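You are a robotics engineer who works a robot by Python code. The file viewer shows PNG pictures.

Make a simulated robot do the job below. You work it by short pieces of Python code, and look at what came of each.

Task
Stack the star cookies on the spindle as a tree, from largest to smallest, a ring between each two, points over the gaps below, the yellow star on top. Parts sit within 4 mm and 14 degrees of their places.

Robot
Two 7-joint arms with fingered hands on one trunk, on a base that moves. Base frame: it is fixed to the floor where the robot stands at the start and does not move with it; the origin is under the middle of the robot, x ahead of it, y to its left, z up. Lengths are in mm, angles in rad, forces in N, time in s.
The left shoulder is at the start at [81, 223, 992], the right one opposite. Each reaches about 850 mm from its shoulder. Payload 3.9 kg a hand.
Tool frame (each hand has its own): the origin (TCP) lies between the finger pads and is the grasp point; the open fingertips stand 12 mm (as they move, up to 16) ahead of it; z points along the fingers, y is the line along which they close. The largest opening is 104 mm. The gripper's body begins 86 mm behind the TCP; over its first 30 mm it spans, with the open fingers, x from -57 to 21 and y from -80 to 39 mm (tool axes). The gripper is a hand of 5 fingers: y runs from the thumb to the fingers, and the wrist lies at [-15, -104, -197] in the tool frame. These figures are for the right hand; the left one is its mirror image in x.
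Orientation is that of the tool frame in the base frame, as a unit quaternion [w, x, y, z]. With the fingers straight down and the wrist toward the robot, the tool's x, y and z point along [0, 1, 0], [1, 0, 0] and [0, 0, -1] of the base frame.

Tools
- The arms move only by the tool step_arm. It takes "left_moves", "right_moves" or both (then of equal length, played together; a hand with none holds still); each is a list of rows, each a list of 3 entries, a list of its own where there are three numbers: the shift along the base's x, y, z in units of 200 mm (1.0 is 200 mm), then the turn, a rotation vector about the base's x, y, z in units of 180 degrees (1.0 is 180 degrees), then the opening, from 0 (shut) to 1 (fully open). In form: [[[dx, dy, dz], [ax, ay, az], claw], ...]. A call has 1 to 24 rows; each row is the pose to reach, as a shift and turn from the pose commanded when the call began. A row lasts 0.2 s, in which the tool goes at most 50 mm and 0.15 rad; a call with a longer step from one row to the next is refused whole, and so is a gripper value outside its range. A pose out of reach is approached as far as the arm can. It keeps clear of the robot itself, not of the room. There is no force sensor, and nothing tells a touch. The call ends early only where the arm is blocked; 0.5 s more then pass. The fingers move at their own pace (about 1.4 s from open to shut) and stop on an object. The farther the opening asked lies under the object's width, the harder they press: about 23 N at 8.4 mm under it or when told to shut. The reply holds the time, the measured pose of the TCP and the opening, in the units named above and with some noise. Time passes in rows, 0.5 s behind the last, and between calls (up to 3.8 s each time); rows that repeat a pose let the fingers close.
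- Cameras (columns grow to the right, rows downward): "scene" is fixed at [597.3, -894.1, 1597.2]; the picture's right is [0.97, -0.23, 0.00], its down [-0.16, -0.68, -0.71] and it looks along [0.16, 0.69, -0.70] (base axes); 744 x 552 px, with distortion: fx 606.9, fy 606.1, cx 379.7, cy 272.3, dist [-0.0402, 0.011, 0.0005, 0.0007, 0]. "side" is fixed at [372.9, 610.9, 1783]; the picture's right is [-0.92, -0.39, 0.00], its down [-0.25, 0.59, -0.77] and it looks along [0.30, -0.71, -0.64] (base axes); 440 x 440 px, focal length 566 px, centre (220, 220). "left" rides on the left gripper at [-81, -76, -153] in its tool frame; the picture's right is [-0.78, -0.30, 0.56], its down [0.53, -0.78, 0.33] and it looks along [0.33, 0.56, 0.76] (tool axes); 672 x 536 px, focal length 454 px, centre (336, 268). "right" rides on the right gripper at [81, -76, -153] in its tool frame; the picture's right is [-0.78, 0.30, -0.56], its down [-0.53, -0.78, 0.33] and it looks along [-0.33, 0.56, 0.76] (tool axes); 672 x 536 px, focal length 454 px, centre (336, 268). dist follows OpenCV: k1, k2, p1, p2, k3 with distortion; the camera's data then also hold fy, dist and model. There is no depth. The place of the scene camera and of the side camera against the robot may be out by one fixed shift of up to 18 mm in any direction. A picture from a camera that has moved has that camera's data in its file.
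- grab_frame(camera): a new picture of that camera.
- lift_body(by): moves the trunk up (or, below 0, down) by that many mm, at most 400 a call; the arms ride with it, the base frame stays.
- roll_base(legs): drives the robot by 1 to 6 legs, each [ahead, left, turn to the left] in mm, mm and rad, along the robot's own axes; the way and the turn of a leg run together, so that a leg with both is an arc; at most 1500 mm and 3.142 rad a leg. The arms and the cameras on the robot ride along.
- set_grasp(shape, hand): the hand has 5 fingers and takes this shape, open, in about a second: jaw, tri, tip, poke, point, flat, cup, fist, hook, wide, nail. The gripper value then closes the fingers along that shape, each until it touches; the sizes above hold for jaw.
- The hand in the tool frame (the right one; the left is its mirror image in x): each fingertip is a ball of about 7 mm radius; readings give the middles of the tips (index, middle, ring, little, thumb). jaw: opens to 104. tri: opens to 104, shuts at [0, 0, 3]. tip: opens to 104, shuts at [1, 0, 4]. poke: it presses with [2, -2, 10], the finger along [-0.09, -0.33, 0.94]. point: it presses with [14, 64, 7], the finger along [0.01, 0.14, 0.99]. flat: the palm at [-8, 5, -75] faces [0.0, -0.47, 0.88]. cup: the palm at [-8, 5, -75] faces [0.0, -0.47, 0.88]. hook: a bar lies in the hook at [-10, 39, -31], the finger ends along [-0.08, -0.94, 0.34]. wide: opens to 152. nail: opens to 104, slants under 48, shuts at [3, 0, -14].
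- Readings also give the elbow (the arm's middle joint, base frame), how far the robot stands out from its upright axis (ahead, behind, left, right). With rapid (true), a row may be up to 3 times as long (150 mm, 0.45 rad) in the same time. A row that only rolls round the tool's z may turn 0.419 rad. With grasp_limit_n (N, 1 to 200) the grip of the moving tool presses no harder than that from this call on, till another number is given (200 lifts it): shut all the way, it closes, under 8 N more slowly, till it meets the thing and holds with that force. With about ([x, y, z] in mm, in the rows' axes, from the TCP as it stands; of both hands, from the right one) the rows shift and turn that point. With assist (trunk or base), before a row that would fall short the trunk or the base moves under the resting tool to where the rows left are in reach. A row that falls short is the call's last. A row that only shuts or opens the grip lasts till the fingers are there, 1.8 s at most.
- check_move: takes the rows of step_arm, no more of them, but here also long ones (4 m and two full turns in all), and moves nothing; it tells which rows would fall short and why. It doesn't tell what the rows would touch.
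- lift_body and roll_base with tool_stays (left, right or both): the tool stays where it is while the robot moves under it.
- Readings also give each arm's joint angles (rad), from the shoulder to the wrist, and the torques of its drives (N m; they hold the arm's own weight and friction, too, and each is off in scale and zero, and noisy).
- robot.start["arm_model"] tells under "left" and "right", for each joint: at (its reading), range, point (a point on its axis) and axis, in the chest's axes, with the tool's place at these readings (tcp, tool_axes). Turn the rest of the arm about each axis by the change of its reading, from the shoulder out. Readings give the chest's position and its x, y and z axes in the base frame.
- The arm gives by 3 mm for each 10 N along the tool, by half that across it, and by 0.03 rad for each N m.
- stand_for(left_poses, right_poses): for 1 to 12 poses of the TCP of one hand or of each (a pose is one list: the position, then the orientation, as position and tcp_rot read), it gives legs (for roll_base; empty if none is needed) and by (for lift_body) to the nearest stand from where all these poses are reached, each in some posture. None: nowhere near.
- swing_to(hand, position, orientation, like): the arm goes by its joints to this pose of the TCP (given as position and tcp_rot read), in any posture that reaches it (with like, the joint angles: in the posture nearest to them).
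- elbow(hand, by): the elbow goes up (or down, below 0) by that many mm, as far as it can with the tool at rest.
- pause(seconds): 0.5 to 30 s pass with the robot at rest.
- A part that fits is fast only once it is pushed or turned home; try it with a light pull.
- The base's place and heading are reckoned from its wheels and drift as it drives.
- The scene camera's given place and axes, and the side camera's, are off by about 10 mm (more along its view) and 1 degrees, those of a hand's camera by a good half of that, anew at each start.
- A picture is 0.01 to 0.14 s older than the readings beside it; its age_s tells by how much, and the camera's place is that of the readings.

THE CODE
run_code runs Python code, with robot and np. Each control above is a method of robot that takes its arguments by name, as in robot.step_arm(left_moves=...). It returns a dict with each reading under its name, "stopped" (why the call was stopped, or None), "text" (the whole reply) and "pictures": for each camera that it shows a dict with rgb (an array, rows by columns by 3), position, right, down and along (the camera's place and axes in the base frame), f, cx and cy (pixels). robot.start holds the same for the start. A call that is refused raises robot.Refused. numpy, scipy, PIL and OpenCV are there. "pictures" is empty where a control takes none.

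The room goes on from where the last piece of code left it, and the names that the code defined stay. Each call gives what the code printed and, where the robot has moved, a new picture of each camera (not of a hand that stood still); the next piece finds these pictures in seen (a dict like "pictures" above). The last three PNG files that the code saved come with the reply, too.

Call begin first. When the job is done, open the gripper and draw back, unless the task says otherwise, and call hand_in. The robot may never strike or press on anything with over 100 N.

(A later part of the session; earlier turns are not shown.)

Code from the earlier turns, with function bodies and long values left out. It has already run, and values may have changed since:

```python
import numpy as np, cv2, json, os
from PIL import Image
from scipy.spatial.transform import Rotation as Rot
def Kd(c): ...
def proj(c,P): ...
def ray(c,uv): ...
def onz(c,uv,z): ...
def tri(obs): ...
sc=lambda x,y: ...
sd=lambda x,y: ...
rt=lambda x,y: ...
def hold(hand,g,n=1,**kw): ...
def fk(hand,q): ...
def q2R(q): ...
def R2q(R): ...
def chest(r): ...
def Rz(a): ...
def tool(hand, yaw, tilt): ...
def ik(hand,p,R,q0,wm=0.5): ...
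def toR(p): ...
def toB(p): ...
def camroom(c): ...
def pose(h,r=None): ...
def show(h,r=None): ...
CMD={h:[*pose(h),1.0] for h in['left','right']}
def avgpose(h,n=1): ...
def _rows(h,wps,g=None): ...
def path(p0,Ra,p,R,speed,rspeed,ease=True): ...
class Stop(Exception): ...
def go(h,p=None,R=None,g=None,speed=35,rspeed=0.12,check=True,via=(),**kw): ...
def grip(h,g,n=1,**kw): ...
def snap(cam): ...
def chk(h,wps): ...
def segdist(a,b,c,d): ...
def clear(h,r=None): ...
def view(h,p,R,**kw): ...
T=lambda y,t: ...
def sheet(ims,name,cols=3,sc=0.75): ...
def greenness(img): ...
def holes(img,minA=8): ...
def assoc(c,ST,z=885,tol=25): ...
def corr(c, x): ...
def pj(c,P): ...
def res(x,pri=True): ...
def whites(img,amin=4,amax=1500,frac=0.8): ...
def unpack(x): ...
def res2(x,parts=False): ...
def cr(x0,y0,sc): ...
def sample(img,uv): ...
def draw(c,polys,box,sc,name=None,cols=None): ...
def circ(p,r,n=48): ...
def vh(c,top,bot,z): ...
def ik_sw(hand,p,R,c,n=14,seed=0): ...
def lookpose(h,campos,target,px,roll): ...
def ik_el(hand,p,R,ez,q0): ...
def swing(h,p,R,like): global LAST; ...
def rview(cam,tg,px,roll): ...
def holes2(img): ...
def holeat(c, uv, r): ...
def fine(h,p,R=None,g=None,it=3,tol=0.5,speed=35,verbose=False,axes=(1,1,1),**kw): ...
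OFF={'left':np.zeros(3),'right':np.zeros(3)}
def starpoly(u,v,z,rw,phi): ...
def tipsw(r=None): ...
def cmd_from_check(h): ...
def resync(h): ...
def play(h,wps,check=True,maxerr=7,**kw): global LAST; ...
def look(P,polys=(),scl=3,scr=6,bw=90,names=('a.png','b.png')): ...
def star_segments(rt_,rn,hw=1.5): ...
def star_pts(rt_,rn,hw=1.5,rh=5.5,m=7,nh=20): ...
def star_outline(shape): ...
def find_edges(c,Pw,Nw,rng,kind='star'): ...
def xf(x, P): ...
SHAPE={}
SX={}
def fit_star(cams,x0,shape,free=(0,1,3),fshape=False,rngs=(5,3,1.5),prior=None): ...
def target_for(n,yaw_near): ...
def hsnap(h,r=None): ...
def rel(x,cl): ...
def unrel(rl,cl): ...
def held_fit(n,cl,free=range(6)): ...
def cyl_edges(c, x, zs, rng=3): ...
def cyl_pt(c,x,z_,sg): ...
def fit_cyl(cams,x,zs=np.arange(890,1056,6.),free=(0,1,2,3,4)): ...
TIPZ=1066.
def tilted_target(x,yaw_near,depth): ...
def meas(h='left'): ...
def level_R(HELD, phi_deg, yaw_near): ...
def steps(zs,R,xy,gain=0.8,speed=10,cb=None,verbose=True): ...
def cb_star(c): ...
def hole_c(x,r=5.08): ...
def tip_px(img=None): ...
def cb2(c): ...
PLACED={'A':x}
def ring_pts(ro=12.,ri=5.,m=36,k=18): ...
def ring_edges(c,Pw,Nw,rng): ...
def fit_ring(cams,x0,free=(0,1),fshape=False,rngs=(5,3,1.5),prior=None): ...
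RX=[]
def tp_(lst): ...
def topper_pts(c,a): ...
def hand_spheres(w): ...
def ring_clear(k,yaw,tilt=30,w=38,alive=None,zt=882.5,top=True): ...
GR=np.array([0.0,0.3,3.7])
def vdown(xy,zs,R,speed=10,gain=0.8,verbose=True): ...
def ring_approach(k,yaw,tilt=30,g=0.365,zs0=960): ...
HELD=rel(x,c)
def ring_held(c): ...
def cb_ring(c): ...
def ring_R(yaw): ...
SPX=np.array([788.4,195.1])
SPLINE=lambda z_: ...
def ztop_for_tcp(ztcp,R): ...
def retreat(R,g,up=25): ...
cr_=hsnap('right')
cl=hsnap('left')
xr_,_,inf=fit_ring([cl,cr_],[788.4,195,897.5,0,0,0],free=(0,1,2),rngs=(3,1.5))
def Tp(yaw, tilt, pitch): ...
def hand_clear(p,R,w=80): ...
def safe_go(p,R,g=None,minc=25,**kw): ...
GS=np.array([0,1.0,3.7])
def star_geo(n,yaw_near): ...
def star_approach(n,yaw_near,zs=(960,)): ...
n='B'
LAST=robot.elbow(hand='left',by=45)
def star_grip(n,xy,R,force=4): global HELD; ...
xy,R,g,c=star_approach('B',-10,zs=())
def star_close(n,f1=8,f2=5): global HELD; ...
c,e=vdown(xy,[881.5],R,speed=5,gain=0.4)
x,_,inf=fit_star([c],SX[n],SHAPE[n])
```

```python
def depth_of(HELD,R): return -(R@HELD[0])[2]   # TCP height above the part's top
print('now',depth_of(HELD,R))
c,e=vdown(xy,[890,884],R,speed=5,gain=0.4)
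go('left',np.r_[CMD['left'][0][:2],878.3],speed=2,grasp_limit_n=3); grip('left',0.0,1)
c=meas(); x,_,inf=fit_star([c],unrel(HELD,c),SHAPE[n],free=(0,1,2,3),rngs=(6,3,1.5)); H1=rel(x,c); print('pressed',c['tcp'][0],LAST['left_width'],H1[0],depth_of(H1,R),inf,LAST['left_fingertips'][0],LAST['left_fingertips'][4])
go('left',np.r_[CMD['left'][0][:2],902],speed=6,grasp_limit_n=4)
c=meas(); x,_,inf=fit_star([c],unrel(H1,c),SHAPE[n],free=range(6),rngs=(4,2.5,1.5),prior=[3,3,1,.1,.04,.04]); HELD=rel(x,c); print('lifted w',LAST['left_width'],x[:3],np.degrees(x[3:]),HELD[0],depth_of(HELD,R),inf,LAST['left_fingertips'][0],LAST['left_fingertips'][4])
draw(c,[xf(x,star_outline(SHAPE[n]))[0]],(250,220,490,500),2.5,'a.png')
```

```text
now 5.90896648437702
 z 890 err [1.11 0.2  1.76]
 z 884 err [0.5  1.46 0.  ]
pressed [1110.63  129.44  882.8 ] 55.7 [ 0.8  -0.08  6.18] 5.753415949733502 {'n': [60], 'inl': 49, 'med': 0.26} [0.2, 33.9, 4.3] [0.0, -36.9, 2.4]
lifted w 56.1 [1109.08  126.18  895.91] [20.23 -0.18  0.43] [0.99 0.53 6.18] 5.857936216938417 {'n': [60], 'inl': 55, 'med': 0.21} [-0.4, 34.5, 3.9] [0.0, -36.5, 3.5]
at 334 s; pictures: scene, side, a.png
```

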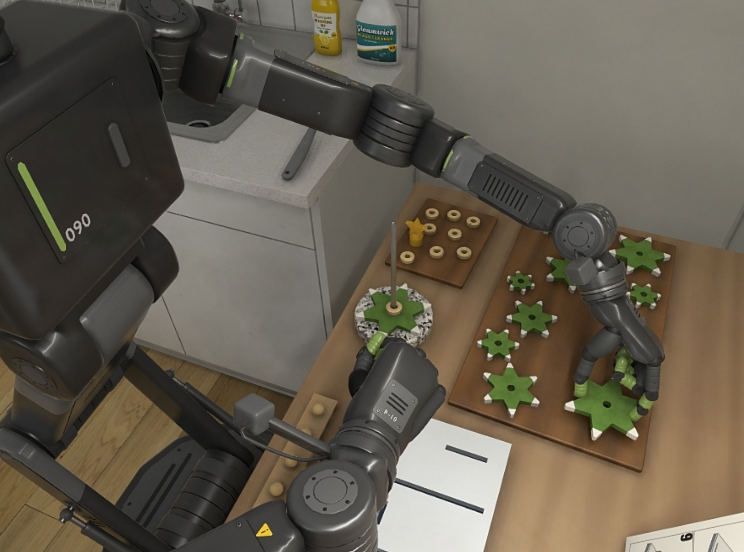

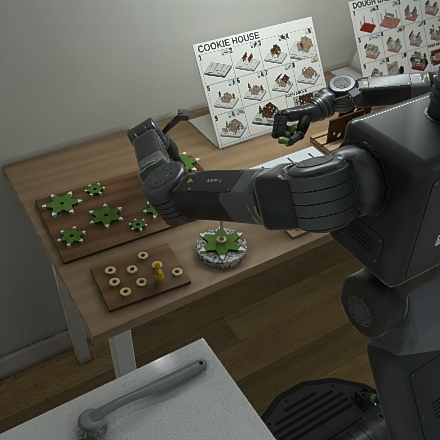

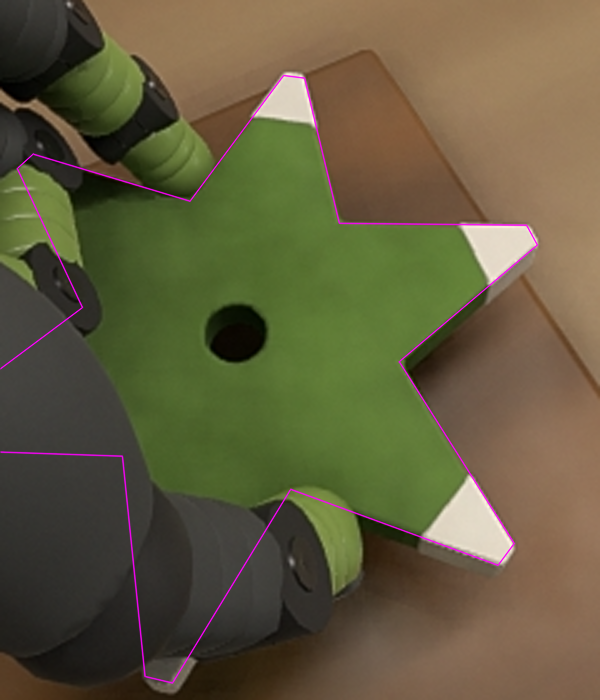

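```python
def star_held(c,full=False):
    x0=unrel(HELD,c)
    if full: x,_,inf=fit_star([c],x0,SHAPE[n],free=range(6),rngs=(4,2.5,1.5))
    else: x,_,inf=fit_star([c],x0,SHAPE[n],free=(0,1,3),rngs=(4,2.5,1.5))
    return x,inf
def cb_star(c):
    x,inf=star_held(c); xf_,inf2=star_held(c,True)
    return f"rel {rel(x,c)[0]-HELD[0]} phi {np.degrees(x[3]):.1f} free dz {xf_[2]-x[2]:.1f} tilt {np.degrees(xf_[4:])} inl {inf['inl']}/{inf2['inl']}"
def steps(zs,R,xy,gain=0.8,speed=10,cb=None,wmin=None,zerr=3.2):
    for z_ in zs:
        p=np.r_[xy(z_) if callable(xy) else xy,z_]-R@HELD[0]
        go('left',p+OFF['left'],R,speed=speed)
        c=meas(); pm,Rm=c['tcp']; e=(p+R@HELD[0])-(pm+Rm@HELD[0])
        OFF['left']=np.clip(OFF['left']+gain*e*[1,1,0.5],-5,5)
        print('z %.1f err'%z_,e,'w',LAST['left_width'],cb(c) if cb else '','el %.0f'%LAST['left_elbow'][2])
        if wmin and LAST['left_width']<wmin: raise Stop('grip slipping')
        if e[2]<-zerr and z_<1080: raise Stop('blocked')
    return c,e
def carry_star(phi,yaw,via):
    global HELD
    R=level_R(HELD,phi,yaw); OFF['left']=np.zeros(3); w0=LAST['left_width']
    p0,Ra,_=CMD['left']
    end=np.r_[SPX,1104]-R@HELD[0]
    wp=[(np.array(v[0],float),v[1] if v[1] is not None else Ra) for v in via]+[(np.array([870,250,1108.]),R),(end,R)]
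    mc=99;pa,Rb=p0,Ra
    for p_,R_ in wp[:-1]:
        mc=min(mc,min(min(hand_clear(a,b,w0),np.hypot(np.hypot(*(a[:2]-SPX)),max(a[2]-14-TIPZ,0)*3)-SHAPE[n][0]-4) for a,b in path(pa,Rb,p_,R_,15,0.1))); pa,Rb=p_,R_
    if mc<20: raise Stop('clear %.0f'%mc)
    go('left',end,R,via=wp[:-1],speed=32,rspeed=0.12); show('left')
    c=meas(); e=np.r_[SPX,1104]-(c['tcp'][0]+c['tcp'][1]@HELD[0]); OFF['left']=0.6*e*[1,1,0.5]
    x,inf=star_held(c); print('over: err',e,cb_star(c))
    if inf['inl']<25 or LAST['left_width']<w0-3: raise Stop('lost')
    HELD=rel(x,c)
    return R,w0
# pose in the hand with the height taken from the board contact
x0=unrel(HELD,c); x0[2]+=0.9; x0[4:]=0
x,_,inf=fit_star([c],x0,SHAPE[n],free=(0,1,3),rngs=(4,2.5,1.5)); HELD=rel(x,c); print(HELD[0],depth_of(HELD,R),inf)
PHI=np.degrees(PLACED['A'][3])+30
R,w0=carry_star(PHI,-30,[((1100,135,950),None)])
c,e=steps([1091,1081],R,SPX,speed=10,gain=0.6,cb=cb_star,wmin=w0-3)
cr_=hsnap('right'); i1=cr_['rgb'][120:240,130:310]
if np.hypot(*e[:2])<2:
    c,e=steps([1071,1060,1046],R,SPX,speed=5,gain=0.4,cb=cb_star,wmin=w0-4)
cr_=hsnap('right'); sheet([i1,cr_['rgb'][140:260,130:310]],'a.png',2,4)
```

```text
[0.64 0.21 5.35] 4.957320007032188 {'n': [59], 'inl': 53, 'med': 0.3}
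left p [ 789.12  195.55 1108.9 ] yaw -29.4 tilt 30.0 ypitch -0.9 w 54.9 el [ 529.  541. 1227.] q [1.044, 1.393, -0.923, 2.211, 1.845, -0.972, 0.398] t 339.2 None
over: err [0.41 1.41 0.1 ] rel [ 0.41  0.46 -0.25] phi -0.5 free dz -0.7 tilt [0.51 0.15] inl 42/45
z 1091.0 err [ 0.23 -2.51  0.15] w 54.9 rel [-0.04 -0.03  0.02] phi -0.5 free dz -0.4 tilt [0.63 0.73] inl 41/42 el 1227
z 1081.0 err [ 0.45 -0.82 -0.14] w 55.5 rel [-0.7   0.03  0.4 ] phi 0.9 free dz 0.1 tilt [0.47 1.83] inl 38/41 el 1226
z 1071.0 err [-0.77  0.08 -0.17] w 55.7 rel [-0.19 -0.14  0.11] phi 0.0 free dz -0.6 tilt [0.26 0.86] inl 40/41 el 1223
z 1060.0 err [ 0.22 -0.28  0.57] w 55.7 rel [-0.19 -0.14  0.11] phi -0.0 free dz -0.8 tilt [ 0.28 -0.19] inl 40/43 el 1222
z 1046.0 err [-1.16  0.51 -0.64] w 55.7 rel [-0.17 -0.17  0.1 ] phi 0.0 free dz -4.0 tilt [-2.06 -1.06] inl 28/39 el 1218
at 345 s; pictures: scene, left, side, a.png
```

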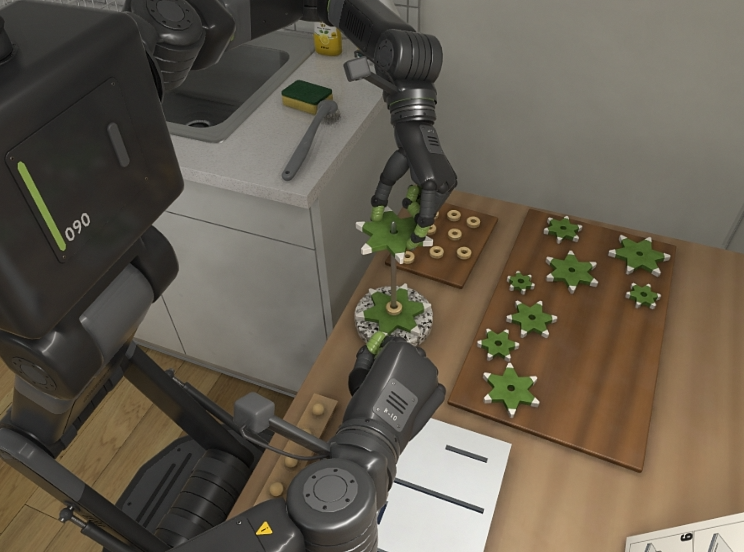

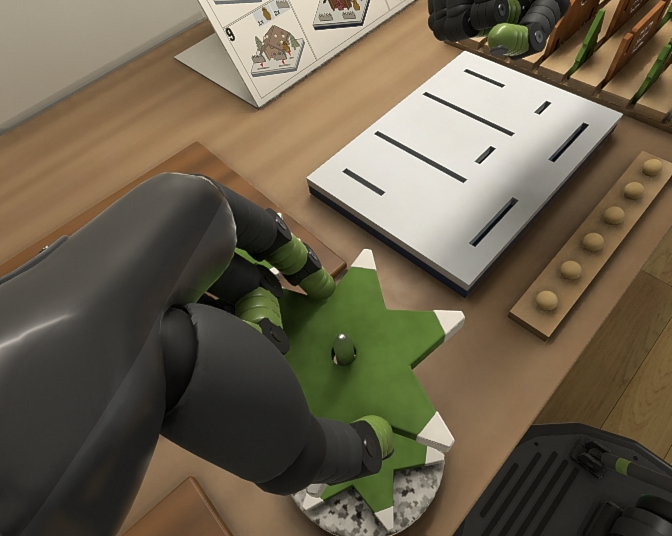

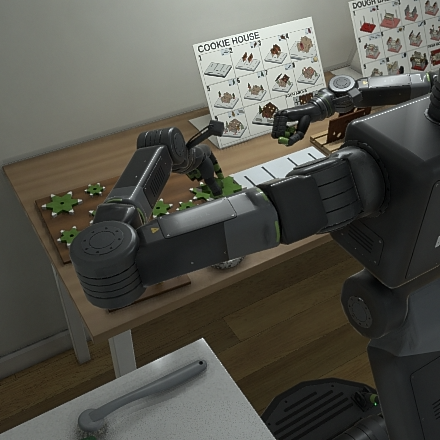

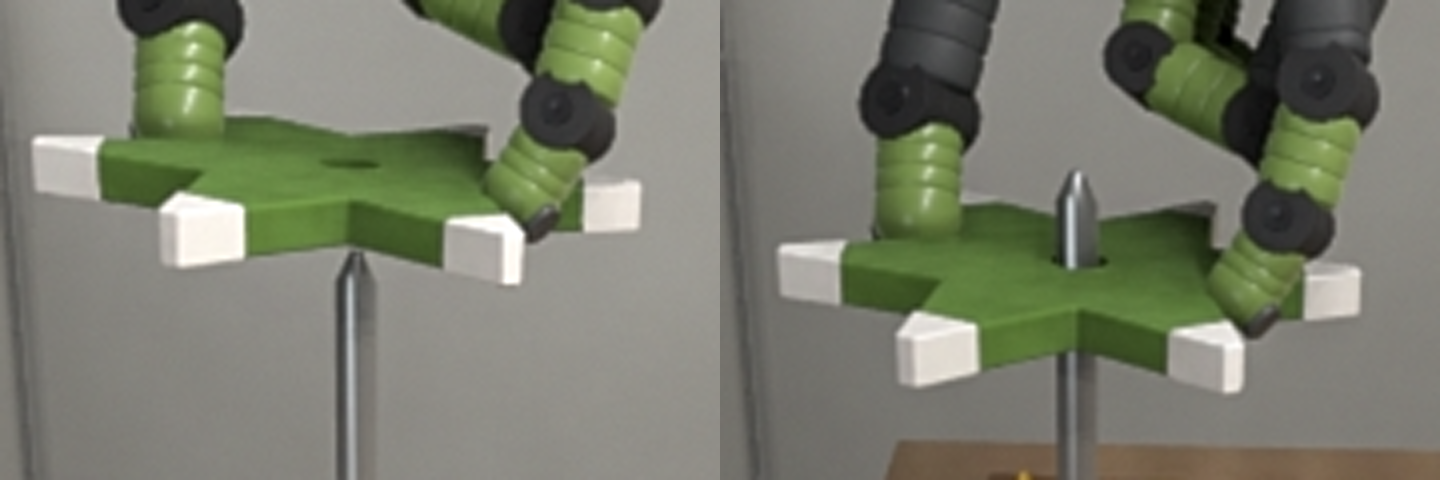

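```python
def lower_star(ztop,R,w0,g):
    zs=[z_ for z_ in np.arange(1015,ztop+18,-30)]+[ztop+8,ztop+0.6]
    c,e=steps(zs,R,SPLINE,speed=10,gain=0.5,cb=lambda c:'',wmin=w0-5)
    x,inf=star_held(c); print('before release phi %.1f'%np.degrees(x[3]),rel(x,c)[0]-HELD[0],inf)
    c=retreat(R,g,up=22); c2=hsnap('left'); cr_=hsnap('right')
    x0=np.r_[SPLINE(ztop),ztop,x[3],0,0]
    x1,_,inf=fit_star([c,c2],x0,SHAPE[n],free=range(6),rngs=(5,3,1.5),prior=[2,2,2,.2,.05,.05]); print('placed',n,x1[:3],np.degrees(x1[3:]),inf)
    x2,_,inf=fit_star([cr_],x1,SHAPE[n],free=(0,2,3,4,5),rngs=(3,1.5),prior=[2,2,2,.2,.05,.05]); print('  right cam',x2[:3],np.degrees(x2[3:]),inf)
    PLACED[n]=x1; show('left')
    u,v=pj(c2,x1[:3])[0]
    return [cv2.resize(cr_['rgb'][170:450,130:310],None,fx=2.4,fy=2.4,interpolation=cv2.INTER_CUBIC),draw(c2,[xf(x1,star_outline(SHAPE[n]))[0]],(u-130,v-130,u+130,v+130),2.5)]
sheet(lower_star(904.8,R,w0,g),'a.png',2,1)
```

```text
z 1015.0 err [-1.34  0.79 -0.52] w 55.0  el 1212
z 985.0 err [ 0.71  1.1  -0.32] w 54.8  el 1207
z 955.0 err [ 0.08 -0.62 -0.53] w 54.8  el 1197
z 925.0 err [-0.13 -0.91 -0.66] w 54.8  el 1186
z 912.8 err [-0.3  -0.39 -0.06] w 54.7  el 1177
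z 905.4 err [ 0.27  0.33 -0.1 ] w 54.7  el 1176
before release phi 0.5 [-0.33 -0.32  0.2 ] {'n': [48], 'inl': 38, 'med': 0.42}
placed B [787.72 195.25 907.41] [0.45 0.91 0.19] {'n': [52, 91], 'inl': 113, 'med': 0.36}
  right cam [788.03 195.25 905.76] [0.68 0.33 0.44] {'n': [95], 'inl': 86, 'med': 0.21}
left p [826.17 261.48 976.3 ] yaw -29.3 tilt 30.2 ypitch -0.9 w 72.8 el [ 525.  537. 1203.] q [0.806, 1.374, -1.07, 1.913, 1.953, -0.768, -0.112] t 358.0 None
at 358 s; pictures: scene, left, side, a.png
```

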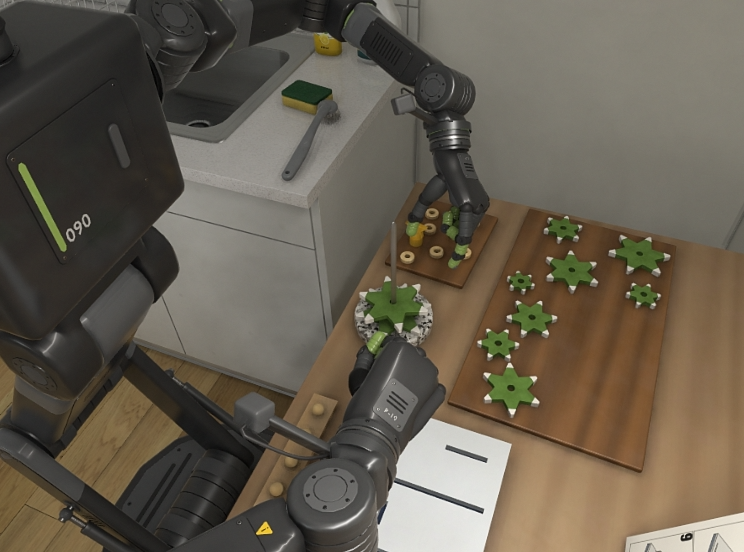

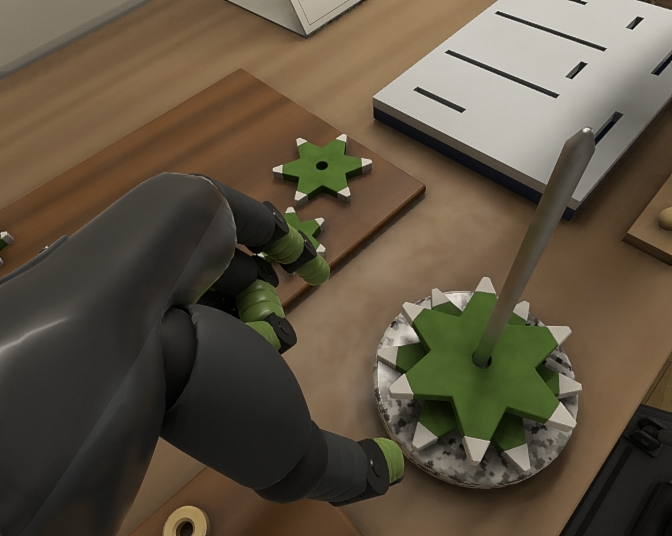

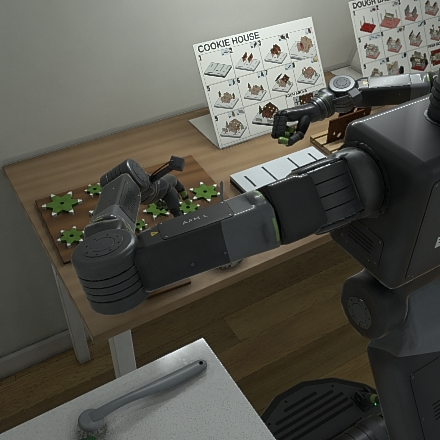

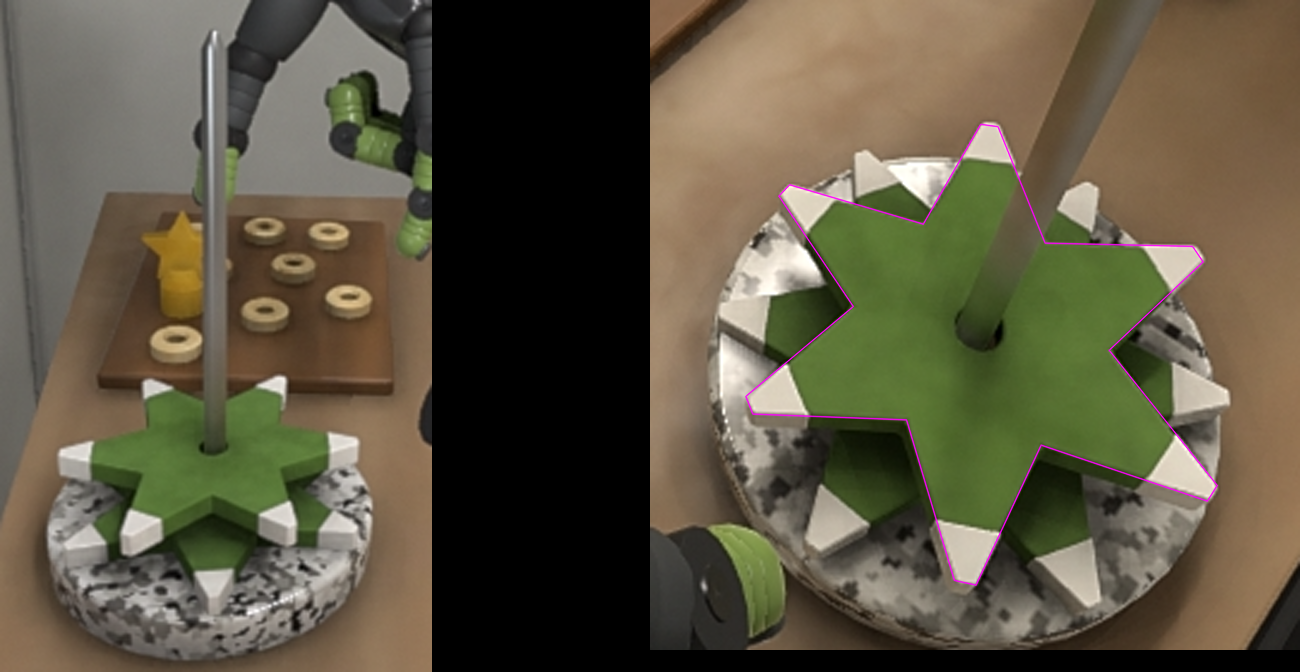

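```python
safe_go((860,330,990),T(-45,30),0.365)
LAST=robot.elbow(hand='left',by=-50); show('left')
alive=[1,2,3,4,5,6,7,8]
al=list(alive); PLAN=[]
while al:
    cand=[(min(*ring_clear(k,y,alive=al),9)-0.04*abs(y+45)-0.002*(RX[k][0]<800)*100,k,y) for k in al for y in range(-70,-14,5)]
    sc_,k,y=max(cand); print(k,y,np.round(ring_clear(k,y,alive=al),1)); PLAN.append((k,y)); al.remove(k)
def ring_approach(k,yaw,tilt=30,g=0.365,zs0=975):
    R=Tp(yaw,tilt,1.5); OFF['left']=np.zeros(3)
    xy=RX[k][:2]-(R@GR)[:2]
    safe_go(np.r_[xy,zs0],R,g=g)
    c,e=vdown(xy,[915],R,speed=15,verbose=False)
    x,_,inf=fit_ring([c],np.r_[RX[k][:2],880.2,0,0,0]); print('ring',k,'moved',x[:2]-RX[k][:2],inf)
    if inf['inl']<22 or np.linalg.norm(x[:2]-RX[k][:2])>3: raise Stop('ring not where expected')
    RX[k][:2]=(x[:2]+RX[k][:2])/2; xy=RX[k][:2]-(R@GR)[:2]
    c,e=vdown(xy,[901,893],R,speed=8,verbose=False)
    x,_,inf=fit_ring([c],np.r_[RX[k][:2],880.2,0,0,0]); off=x[:2]-c['tcp'][0][:2]-(R@GR)[:2]; print('off centre',off,inf,'el',clear('left')[1])
    if inf['inl']<20 or np.linalg.norm(off)>3: raise Stop('ring not where expected')
    RX[k][:2]=(x[:2]+RX[k][:2])/2
    return RX[k][:2]-(R@GR)[:2],R
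def ring_grip(k,xy,R,f2=3.5):
    global HELD
    c,e=vdown(xy,[887,883.5,881.6],R,speed=4,gain=0.5,verbose=False)
    x,_,inf=fit_ring([c],np.r_[RX[k][:2],880.2,0,0,0]); print('before: err',e,'rel',rel(x,c)[0],inf)
    if inf['inl']<20 or abs(((x[:3]-c['tcp'][0]-R@GR)@np.cross([0,0,1],R[:,1])))>2.2 or c['tcp'][0][2]>884.3: raise Stop('not seated')
    for i in range(4):
        grip('left',0.0,2,grasp_limit_n=5)
        if LAST['left_width']<23.5: break
        print('still open',LAST['left_width']); go('left',CMD['left'][0]+[0,0,0.4])
    c=meas(); x,_,inf=fit_ring([c],x,rngs=(7,4,1.5)); HELD=rel(x,c); print('closed w',LAST['left_width'],HELD[0],'depth %.1f'%depth_of(HELD,R),inf)
    i1=draw(c,[xf(x,circ((0,0,-1),r_))[0] for r_ in(12,4.6)],(290,290,400,410),4)
    go('left',CMD['left'][0]+[0,0,20],speed=7,grasp_limit_n=f2)
    c=meas(); x,inf=ring_held(c); print('lifted w',LAST['left_width'],rel(x,c)[0]-HELD[0],inf)
    i2=draw(c,[xf(x,circ((0,0,-1),r_))[0] for r_ in(12,4.6)],(290,290,400,410),4)
    return [i1,i2]
k,y=PLAN[0]
xy,R=ring_approach(k,y); sheet(ring_grip(k,xy,R),'a.png',2,1)
```

```text
at [859. 331. 990.] hand-sp 79 arm-sp [361, 311] el [ 565.  527. 1185.] q [ 0.92  1.23 -1.02  1.48  2.16 -1.22 -0.59] w 35.2
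left p [859.15 330.93 989.8 ] yaw -45.0 tilt 30.2 ypitch 0.1 w 38.8 el [ 565.  513. 1144.] q [0.628, 1.122, -0.571, 1.482, 1.97, -1.363, -0.508] t 360.9 None
2 -55 [10.1  8.9]
8 -60 [ 9.  90.7]
6 -45 [11.  74.3]
7 -35 [10.1 50.5]
5 -45 [10.2 18.3]
4 -25 [ 9.3 41.4]
1 -45 [70.5 47.3]
3 -15 [99.  -1.4]
at [810. 355. 976.] hand-sp 118 arm-sp [362, 320] el [ 541.  524. 1150.] q [ 0.55  1.2  -0.56  1.51  2.03 -1.46 -0.69] w 38.8
ring 2 moved [-0.22  0.54] {'n': [47], 'inl': 44, 'med': 0.2}
off centre [-0.11 -0.6 ] {'n': [43], 'inl': 43, 'med': 0.14} el [ 545.  509. 1115.]
before: err [-1.07  0.19 -1.94] rel [-0.37  0.08  4.07] {'n': [50], 'inl': 50, 'med': 0.09}
closed w 17.5 [-0.16 -1.48  3.96] depth 3.3 {'n': [32], 'inl': 30, 'med': 0.13}
lifted w 14.5 [ 0.  0. -0.] {'n': 0, 'inl': 0, 'med': 9}
at 371 s; pictures: scene, left, side, a.png
```

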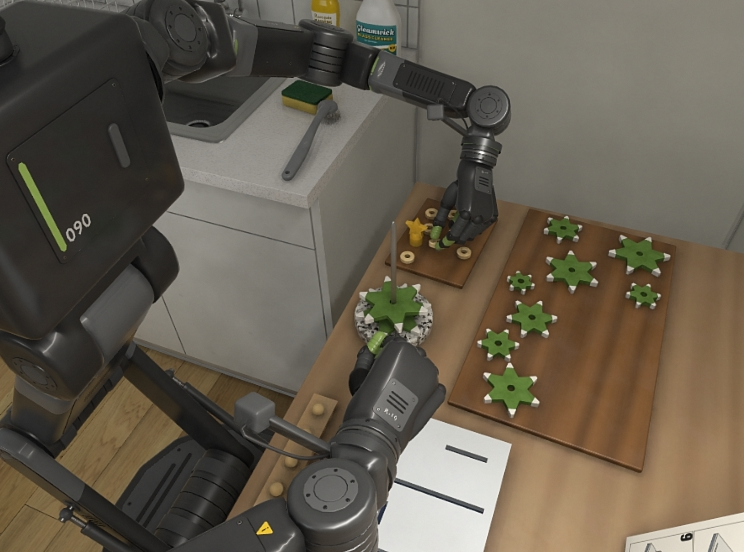

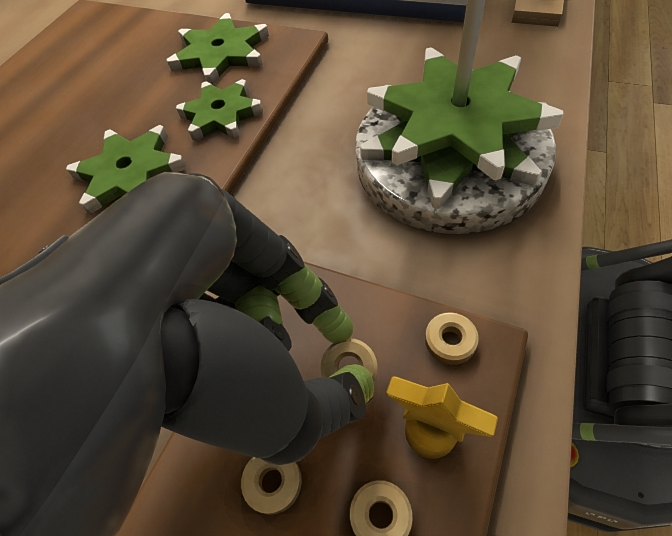

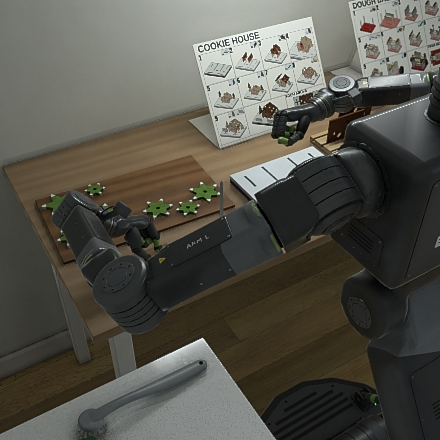

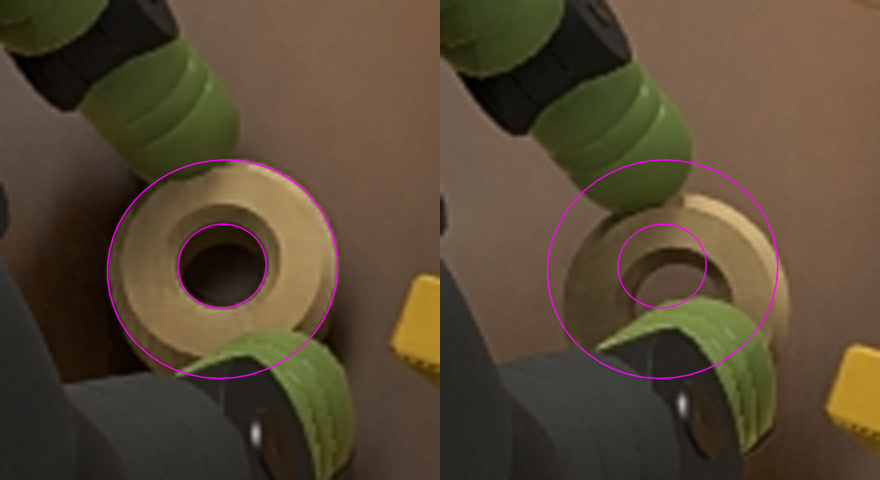

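```python
c,e=vdown(xy,[893,888.5],R,speed=4,gain=0.5)
grip('left',0.365)
go('left',CMD['left'][0]+[0,0,25],speed=8)
c=meas(); x,_,inf=fit_ring([c],np.r_[RX[2][:2],880.2,0,0,0],rngs=(9,5,3,1.5)); print(x[:2],x[:2]-RX[2][:2],inf); RX[2][:2]=x[:2]
i0=draw(c,[xf(x,circ((0,0,-1),r_))[0] for r_ in(12,4.6)],(290,290,420,420),3.5)
go('left',CMD['left'][0]+[0,0,70],speed=25)
safe_go((900,280,1060),T(-20,30))
rview((880,-120,1075),(900,170,1060),(210,220),0)
safe_go((905,190,1075),T(-3,30),minc=15)
ims=[i0]
def side_pic():
    c=hsnap('right'); p,R_=pose('left'); u,v=pj(c,p)[0]
    print(LAST['left_width'],LAST['left_fingertips'][0],LAST['left_fingertips'][4],'px/mm',454/np.linalg.norm(p-c['position'])*4)
    return draw(c,[t[None] for t in tipsw()]+[np.array([p-[50,0,0],p+[50,0,0]])],(u-70,v-85,u+70,v+30),4)
grip('left',0.2,2); ims.append(side_pic())
LAST=robot.set_grasp(shape='nail',hand='left'); CMD['left'][2]=1.0
for g_ in(0.36,0.29,0.21):
    grip('left',g_,2); ims.append(side_pic())
sheet(ims,'a.png',3,1)
```

```text
z 893 err [0.06 0.61 1.17]
 z 888.5 err [ 0.78 -0.17 -0.53]
[805.38 357.24] [-3.61  3.32] {'n': [39], 'inl': 39, 'med': 0.16}
at [ 901.  279. 1059.] hand-sp 107 arm-sp [357, 280] el [ 561.  521. 1158.] q [ 0.69  1.17 -0.55  1.77  1.72 -1.1   0.18] w 39.3
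right p [ 941.87   45.67 1013.3 ] yaw 47.8 tilt 34.3 ypitch 43.3 w 0.0 el [ 712. -344. 1086.] q [0.955, 0.431, -1.216, 1.143, -0.326, 0.871, 1.904] t 383.1 None
at [ 906.  190. 1076.] hand-sp 52 arm-sp [338, 209] el [ 594.  502. 1144.] q [ 0.78  1.05 -0.65  2.07  1.21 -1.11  0.94] w 39.3
22.9 [-1.2, 16.2, 4.0] [-0.2, -17.7, 3.7] px/mm 5.699855604187932
36.7 [-1.7, 26.6, -14.0] [-0.6, -26.7, -14.6] px/mm 5.7012501639850335
30.7 [-1.9, 21.2, -14.2] [-1.6, -23.2, -15.3] px/mm 5.7012501639850335
22.4 [-1.1, 17.7, -14.1] [-2.1, -18.2, -14.7] px/mm 5.701247824249851
at 392 s; pictures: scene, right, left, side, a.png
```

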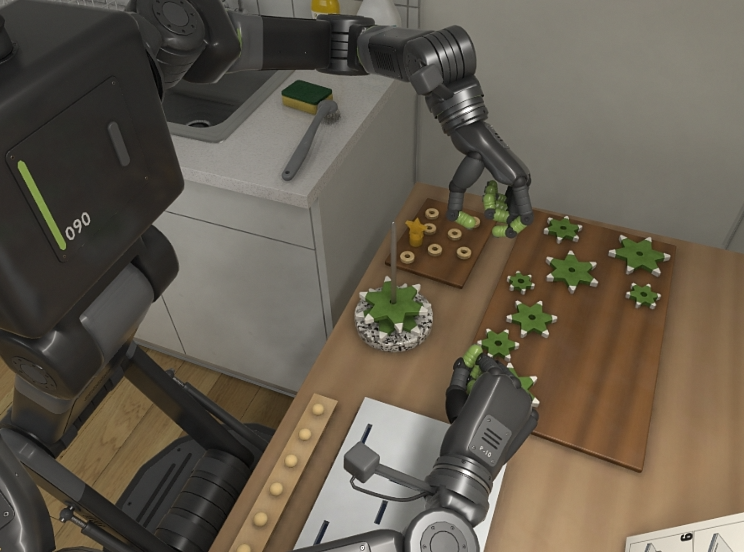

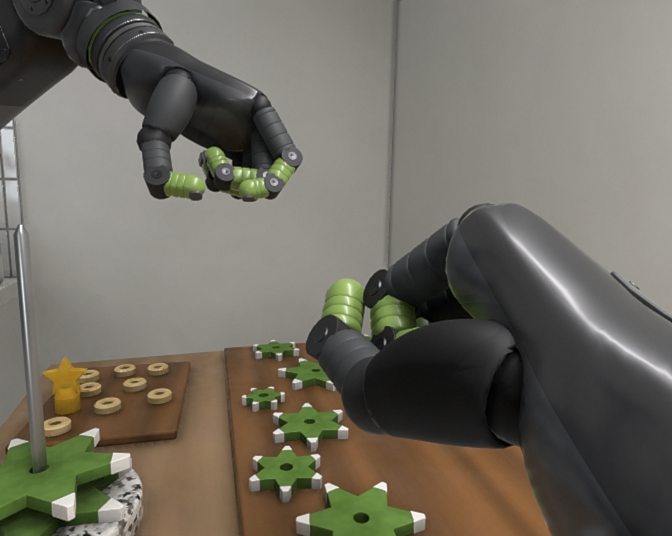

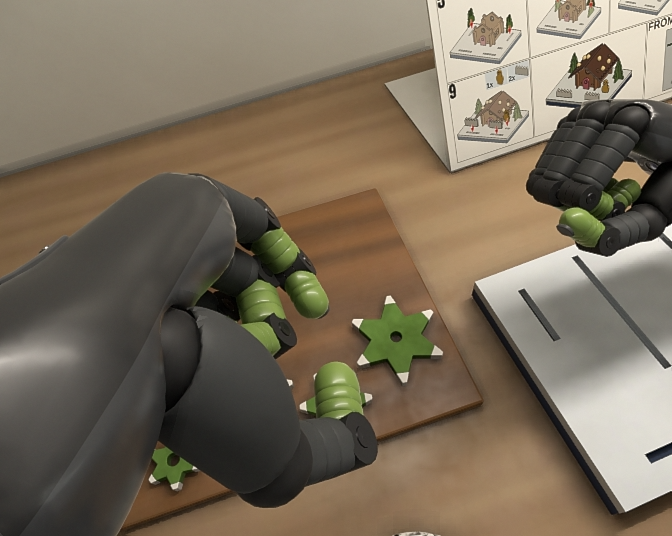

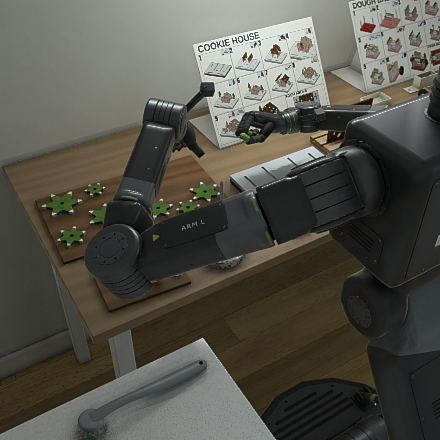

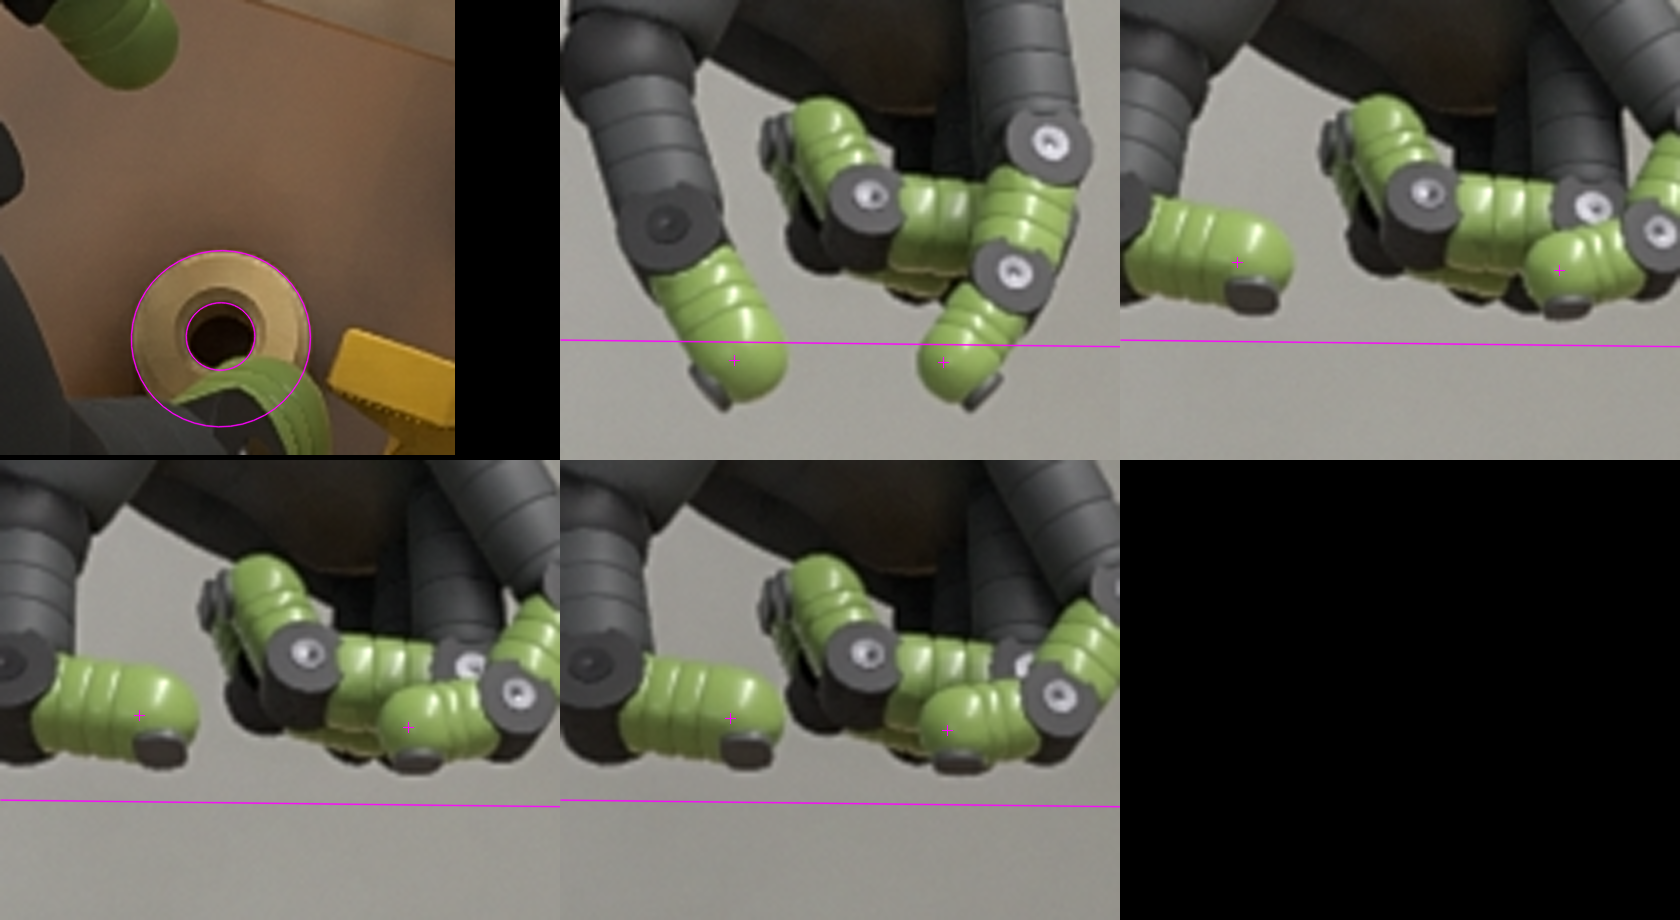

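```python
LAST=robot.set_grasp(shape='tip',hand='left'); CMD['left'][2]=1.0
safe_go((900,330,1040),T(-35,30),0.31)
rview((800,-150,1150),(788,196,1000),(210,250),0)
def ring_approach(k,yaw,tilt=30,g=0.31,zs0=975,pitch=-2):
    R=Tp(yaw,tilt,pitch); OFF['left']=np.zeros(3)
    xy=RX[k][:2]-(R@GR)[:2]
    safe_go(np.r_[xy,zs0],R,g=g)
    c,e=vdown(xy,[915],R,speed=15,verbose=False)
    x,_,inf=fit_ring([c],np.r_[RX[k][:2],880.2,0,0,0]); print('ring',k,'moved',x[:2]-RX[k][:2],inf)
    if inf['inl']<20 or np.linalg.norm(x[:2]-RX[k][:2])>3: raise Stop('ring not where expected')
    RX[k][:2]=(x[:2]+RX[k][:2])/2; xy=RX[k][:2]-(R@GR)[:2]
    c,e=vdown(xy,[901,894],R,speed=8,verbose=False)
    x,_,inf=fit_ring([c],np.r_[RX[k][:2],880.2,0,0,0]); off=x[:2]-c['tcp'][0][:2]-(R@GR)[:2]; print('off centre',off,inf,'el',clear('left')[1])
    if inf['inl']<20 or np.linalg.norm(off)>3: raise Stop('ring not where expected')
    RX[k][:2]=(x[:2]+RX[k][:2])/2
    return RX[k][:2]-(R@GR)[:2],R
def rpic(c,x): return draw(c,[xf(x,circ((0,0,-1),r_))[0] for r_ in(12,4.6)],(295,295,395,405),3.5)
def ring_grip(k,xy,R,f1=5,f2=3.5,zc=881.4):
    global HELD
    c,e=vdown(xy,[888,884,zc],R,speed=4,gain=0.5,verbose=False)
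    x,_,inf=fit_ring([c],np.r_[RX[k][:2],880.2,0,0,0]); print('before: z %.1f'%c['tcp'][0][2],'rel',rel(x,c)[0],inf)
    if inf['inl']<20 or abs(((x[:3]-c['tcp'][0]-R@GR)@np.cross([0,0,1],R[:,1])))>2.2 or c['tcp'][0][2]>884.6: raise Stop('not seated')
    for i in range(4):
        grip('left',0.0,2,grasp_limit_n=f1)
        if LAST['left_width']<23.5: break
        print('still open',LAST['left_width']); go('left',CMD['left'][0]+[0,0,0.3])
    c=meas(); x,_,inf=fit_ring([c],x,rngs=(7,4,1.5)); HELD=rel(x,c); print('closed w',LAST['left_width'],HELD[0],'depth %.1f'%depth_of(HELD,R),inf,LAST['left_fingertips'][0],LAST['left_fingertips'][4])
    i1=rpic(c,x)
    go('left',CMD['left'][0]+[0,0,12],speed=6,grasp_limit_n=f2)
    c=meas(); x,inf=ring_held(c); print('lifted w',LAST['left_width'],rel(x,c)[0]-HELD[0],inf)
    return [i1,rpic(c,x)]
k=8
xy,R=ring_approach(8,-60); ims=ring_grip(k,xy,R)
for i in range(3):
    grip('left',0.0,18,check=False); c=meas(); x,inf=ring_held(c); print(LAST['time_s'],LAST['left_width'],rel(x,c)[0]-HELD[0],inf); 
ims.append(rpic(c,x)); sheet(ims,'a.png',3,1)
```

```text
at [ 899.  331. 1041.] hand-sp 52 arm-sp [349, 321] el [ 577.  512. 1151.] q [ 0.76  1.11 -0.57  1.48  1.91 -1.34 -0.29] w 32.8
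right p [ 844.86   -2.23 1043.3 ] yaw 61.5 tilt 32.2 ypitch 30.0 w 0.0 el [ 688. -438. 1164.] q [1.19, 0.773, -1.475, 1.702, -0.522, 0.667, 2.248] t 396.4 None
at [849. 452. 975.] hand-sp 168 arm-sp [331, 354] el [ 607.  496. 1144.] q [ 0.84  1.01 -0.6   0.88  1.9  -1.83 -1.08] w 35.0
ring 8 moved [-0.4  0.5] {'n': [37], 'inl': 37, 'med': 0.12}
off centre [-0.08  1.76] {'n': [35], 'inl': 34, 'med': 0.17} el [ 623.  473. 1117.]
before: z 882.9 rel [-0.64 -0.6   3.43] {'n': [45], 'inl': 45, 'med': 0.17}
closed w 15.4 [-1.03 -2.37  3.53] depth 2.6 {'n': [28], 'inl': 27, 'med': 0.13} [-0.1, 14.7, 4.3] [-1.9, -19.0, 2.9]
lifted w 15.9 [ 0.29  0.46 -0.15] {'n': [27], 'inl': 26, 'med': 0.13}
411.1 15.9 [ 0.28  0.47 -0.15] {'n': [29], 'inl': 27, 'med': 0.15}
414.8 15.9 [ 0.28  0.46 -0.15] {'n': [25], 'inl': 24, 'med': 0.16}
418.5 15.9 [ 0.28  0.47 -0.15] {'n': [25], 'inl': 24, 'med': 0.15}
at 419 s; pictures: scene, right, left, side, a.png
```

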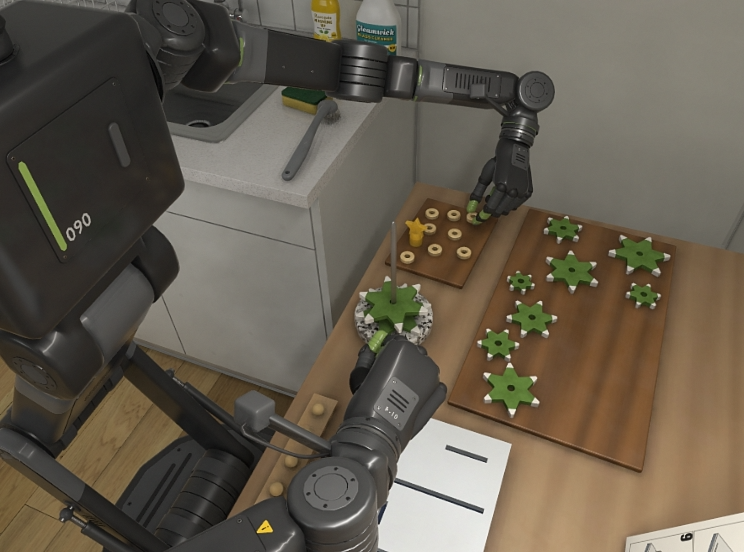

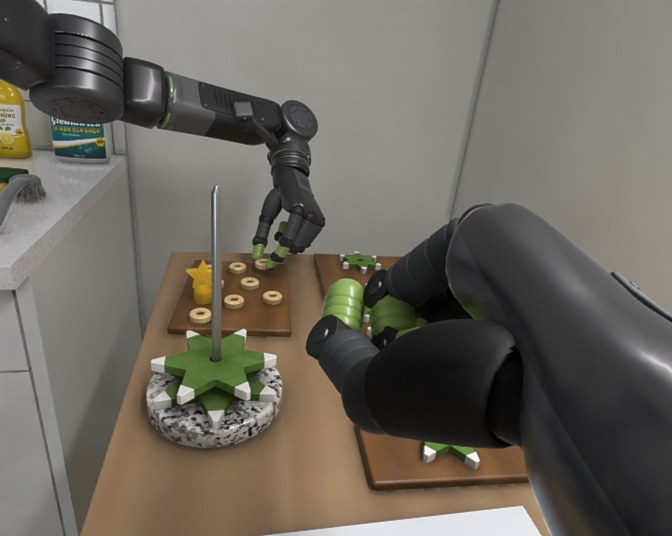

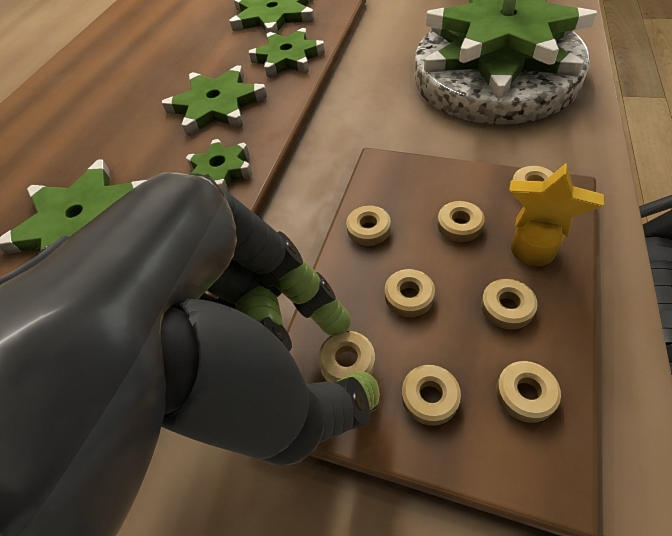

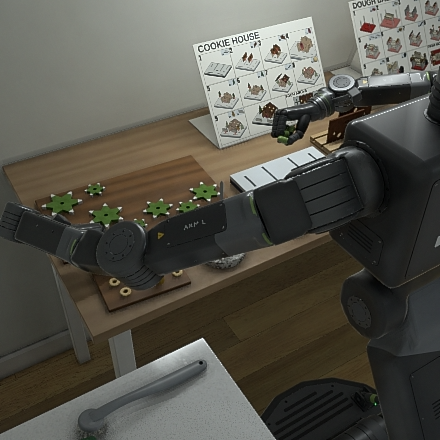

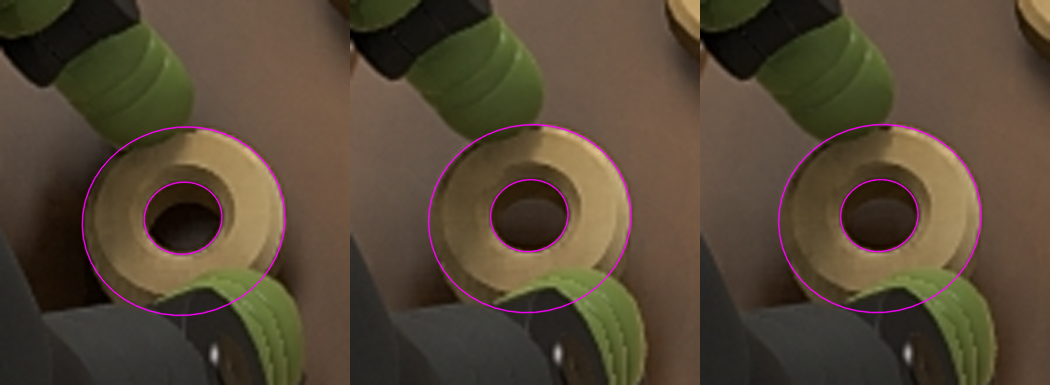

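```python
n='ring'
def ring_update(c,tol=1.3):
    global HELD
    x,inf=ring_held(c); d=rel(x,c)[0]-HELD[0]
    ok=inf['inl']>=14 and np.linalg.norm(d)<tol
    print('  hold:',d,inf,'w',LAST['left_width'])
    if not ok:
        Image.fromarray(rpic(c,x)).save('b.png'); raise Stop('ring moved in the hand')
    HELD=rel(x,c)
def carry_ring(yaw=-50):
    ring_update(meas())
    R=ring_R(yaw); p0=CMD['left'][0]
    go('left',(875,290,955),R,via=[(np.r_[p0[:2],950],None)],speed=25,rspeed=0.08); c=meas(); ring_update(c)
    OFF['left']=np.zeros(3); end=np.r_[SPX,1103]-R@HELD[0]
    go('left',end,R,via=[((850,255,1108),R)],speed=30)
    c=meas(); e=np.r_[SPX,1103]-(c['tcp'][0]+c['tcp'][1]@HELD[0]); OFF['left']=0.5*e*[1,1,0.5]; print('over',e); show('left')
    x,inf=ring_held(c); print('  hold:',rel(x,c)[0]-HELD[0],inf)
    c,e=steps([1092,1084],R,SPX,speed=10,gain=0.5,cb=cb_ring)
    cr_=hsnap('right')
    return R,c,e,[cv2.resize(cr_['rgb'][130:240,165:275],None,fx=3.5,fy=3.5,interpolation=cv2.INTER_CUBIC),rpic(c,unrel(HELD,c))]
R,c,e,ims=carry_ring(); sheet(ims,'a.png',2,1.5)
```

```text
hold: [ 0.28  0.47 -0.15] {'n': [25], 'inl': 24, 'med': 0.17} w 15.9
  hold: [ 0.09 -0.12 -0.06] {'n': [27], 'inl': 22, 'med': 0.28} w 15.9
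over [ 0.58 -0.51 -0.9 ]
left p [ 790.87  195.29 1106.8 ] yaw -50.3 tilt 30.3 ypitch 1.6 w 15.7 el [ 577.  514. 1160.] q [0.77, 1.134, -0.541, 2.019, 1.953, -1.316, 0.019] t 424.7 None
  hold: [-0.    0.01  0.  ] {'n': [32], 'inl': 29, 'med': 0.31}
z 1092.0 err [-0.01  0.08 -1.13] w 15.7 rel [ 0.02  0.04 -0.01] inl 26/[30] el 1160
z 1084.0 err [-0.61 -1.59 -0.29] w 15.7 rel [ 0.    0.03 -0.  ] inl 27/[30] el 1154
at 426 s; pictures: scene, left, side, a.png
```

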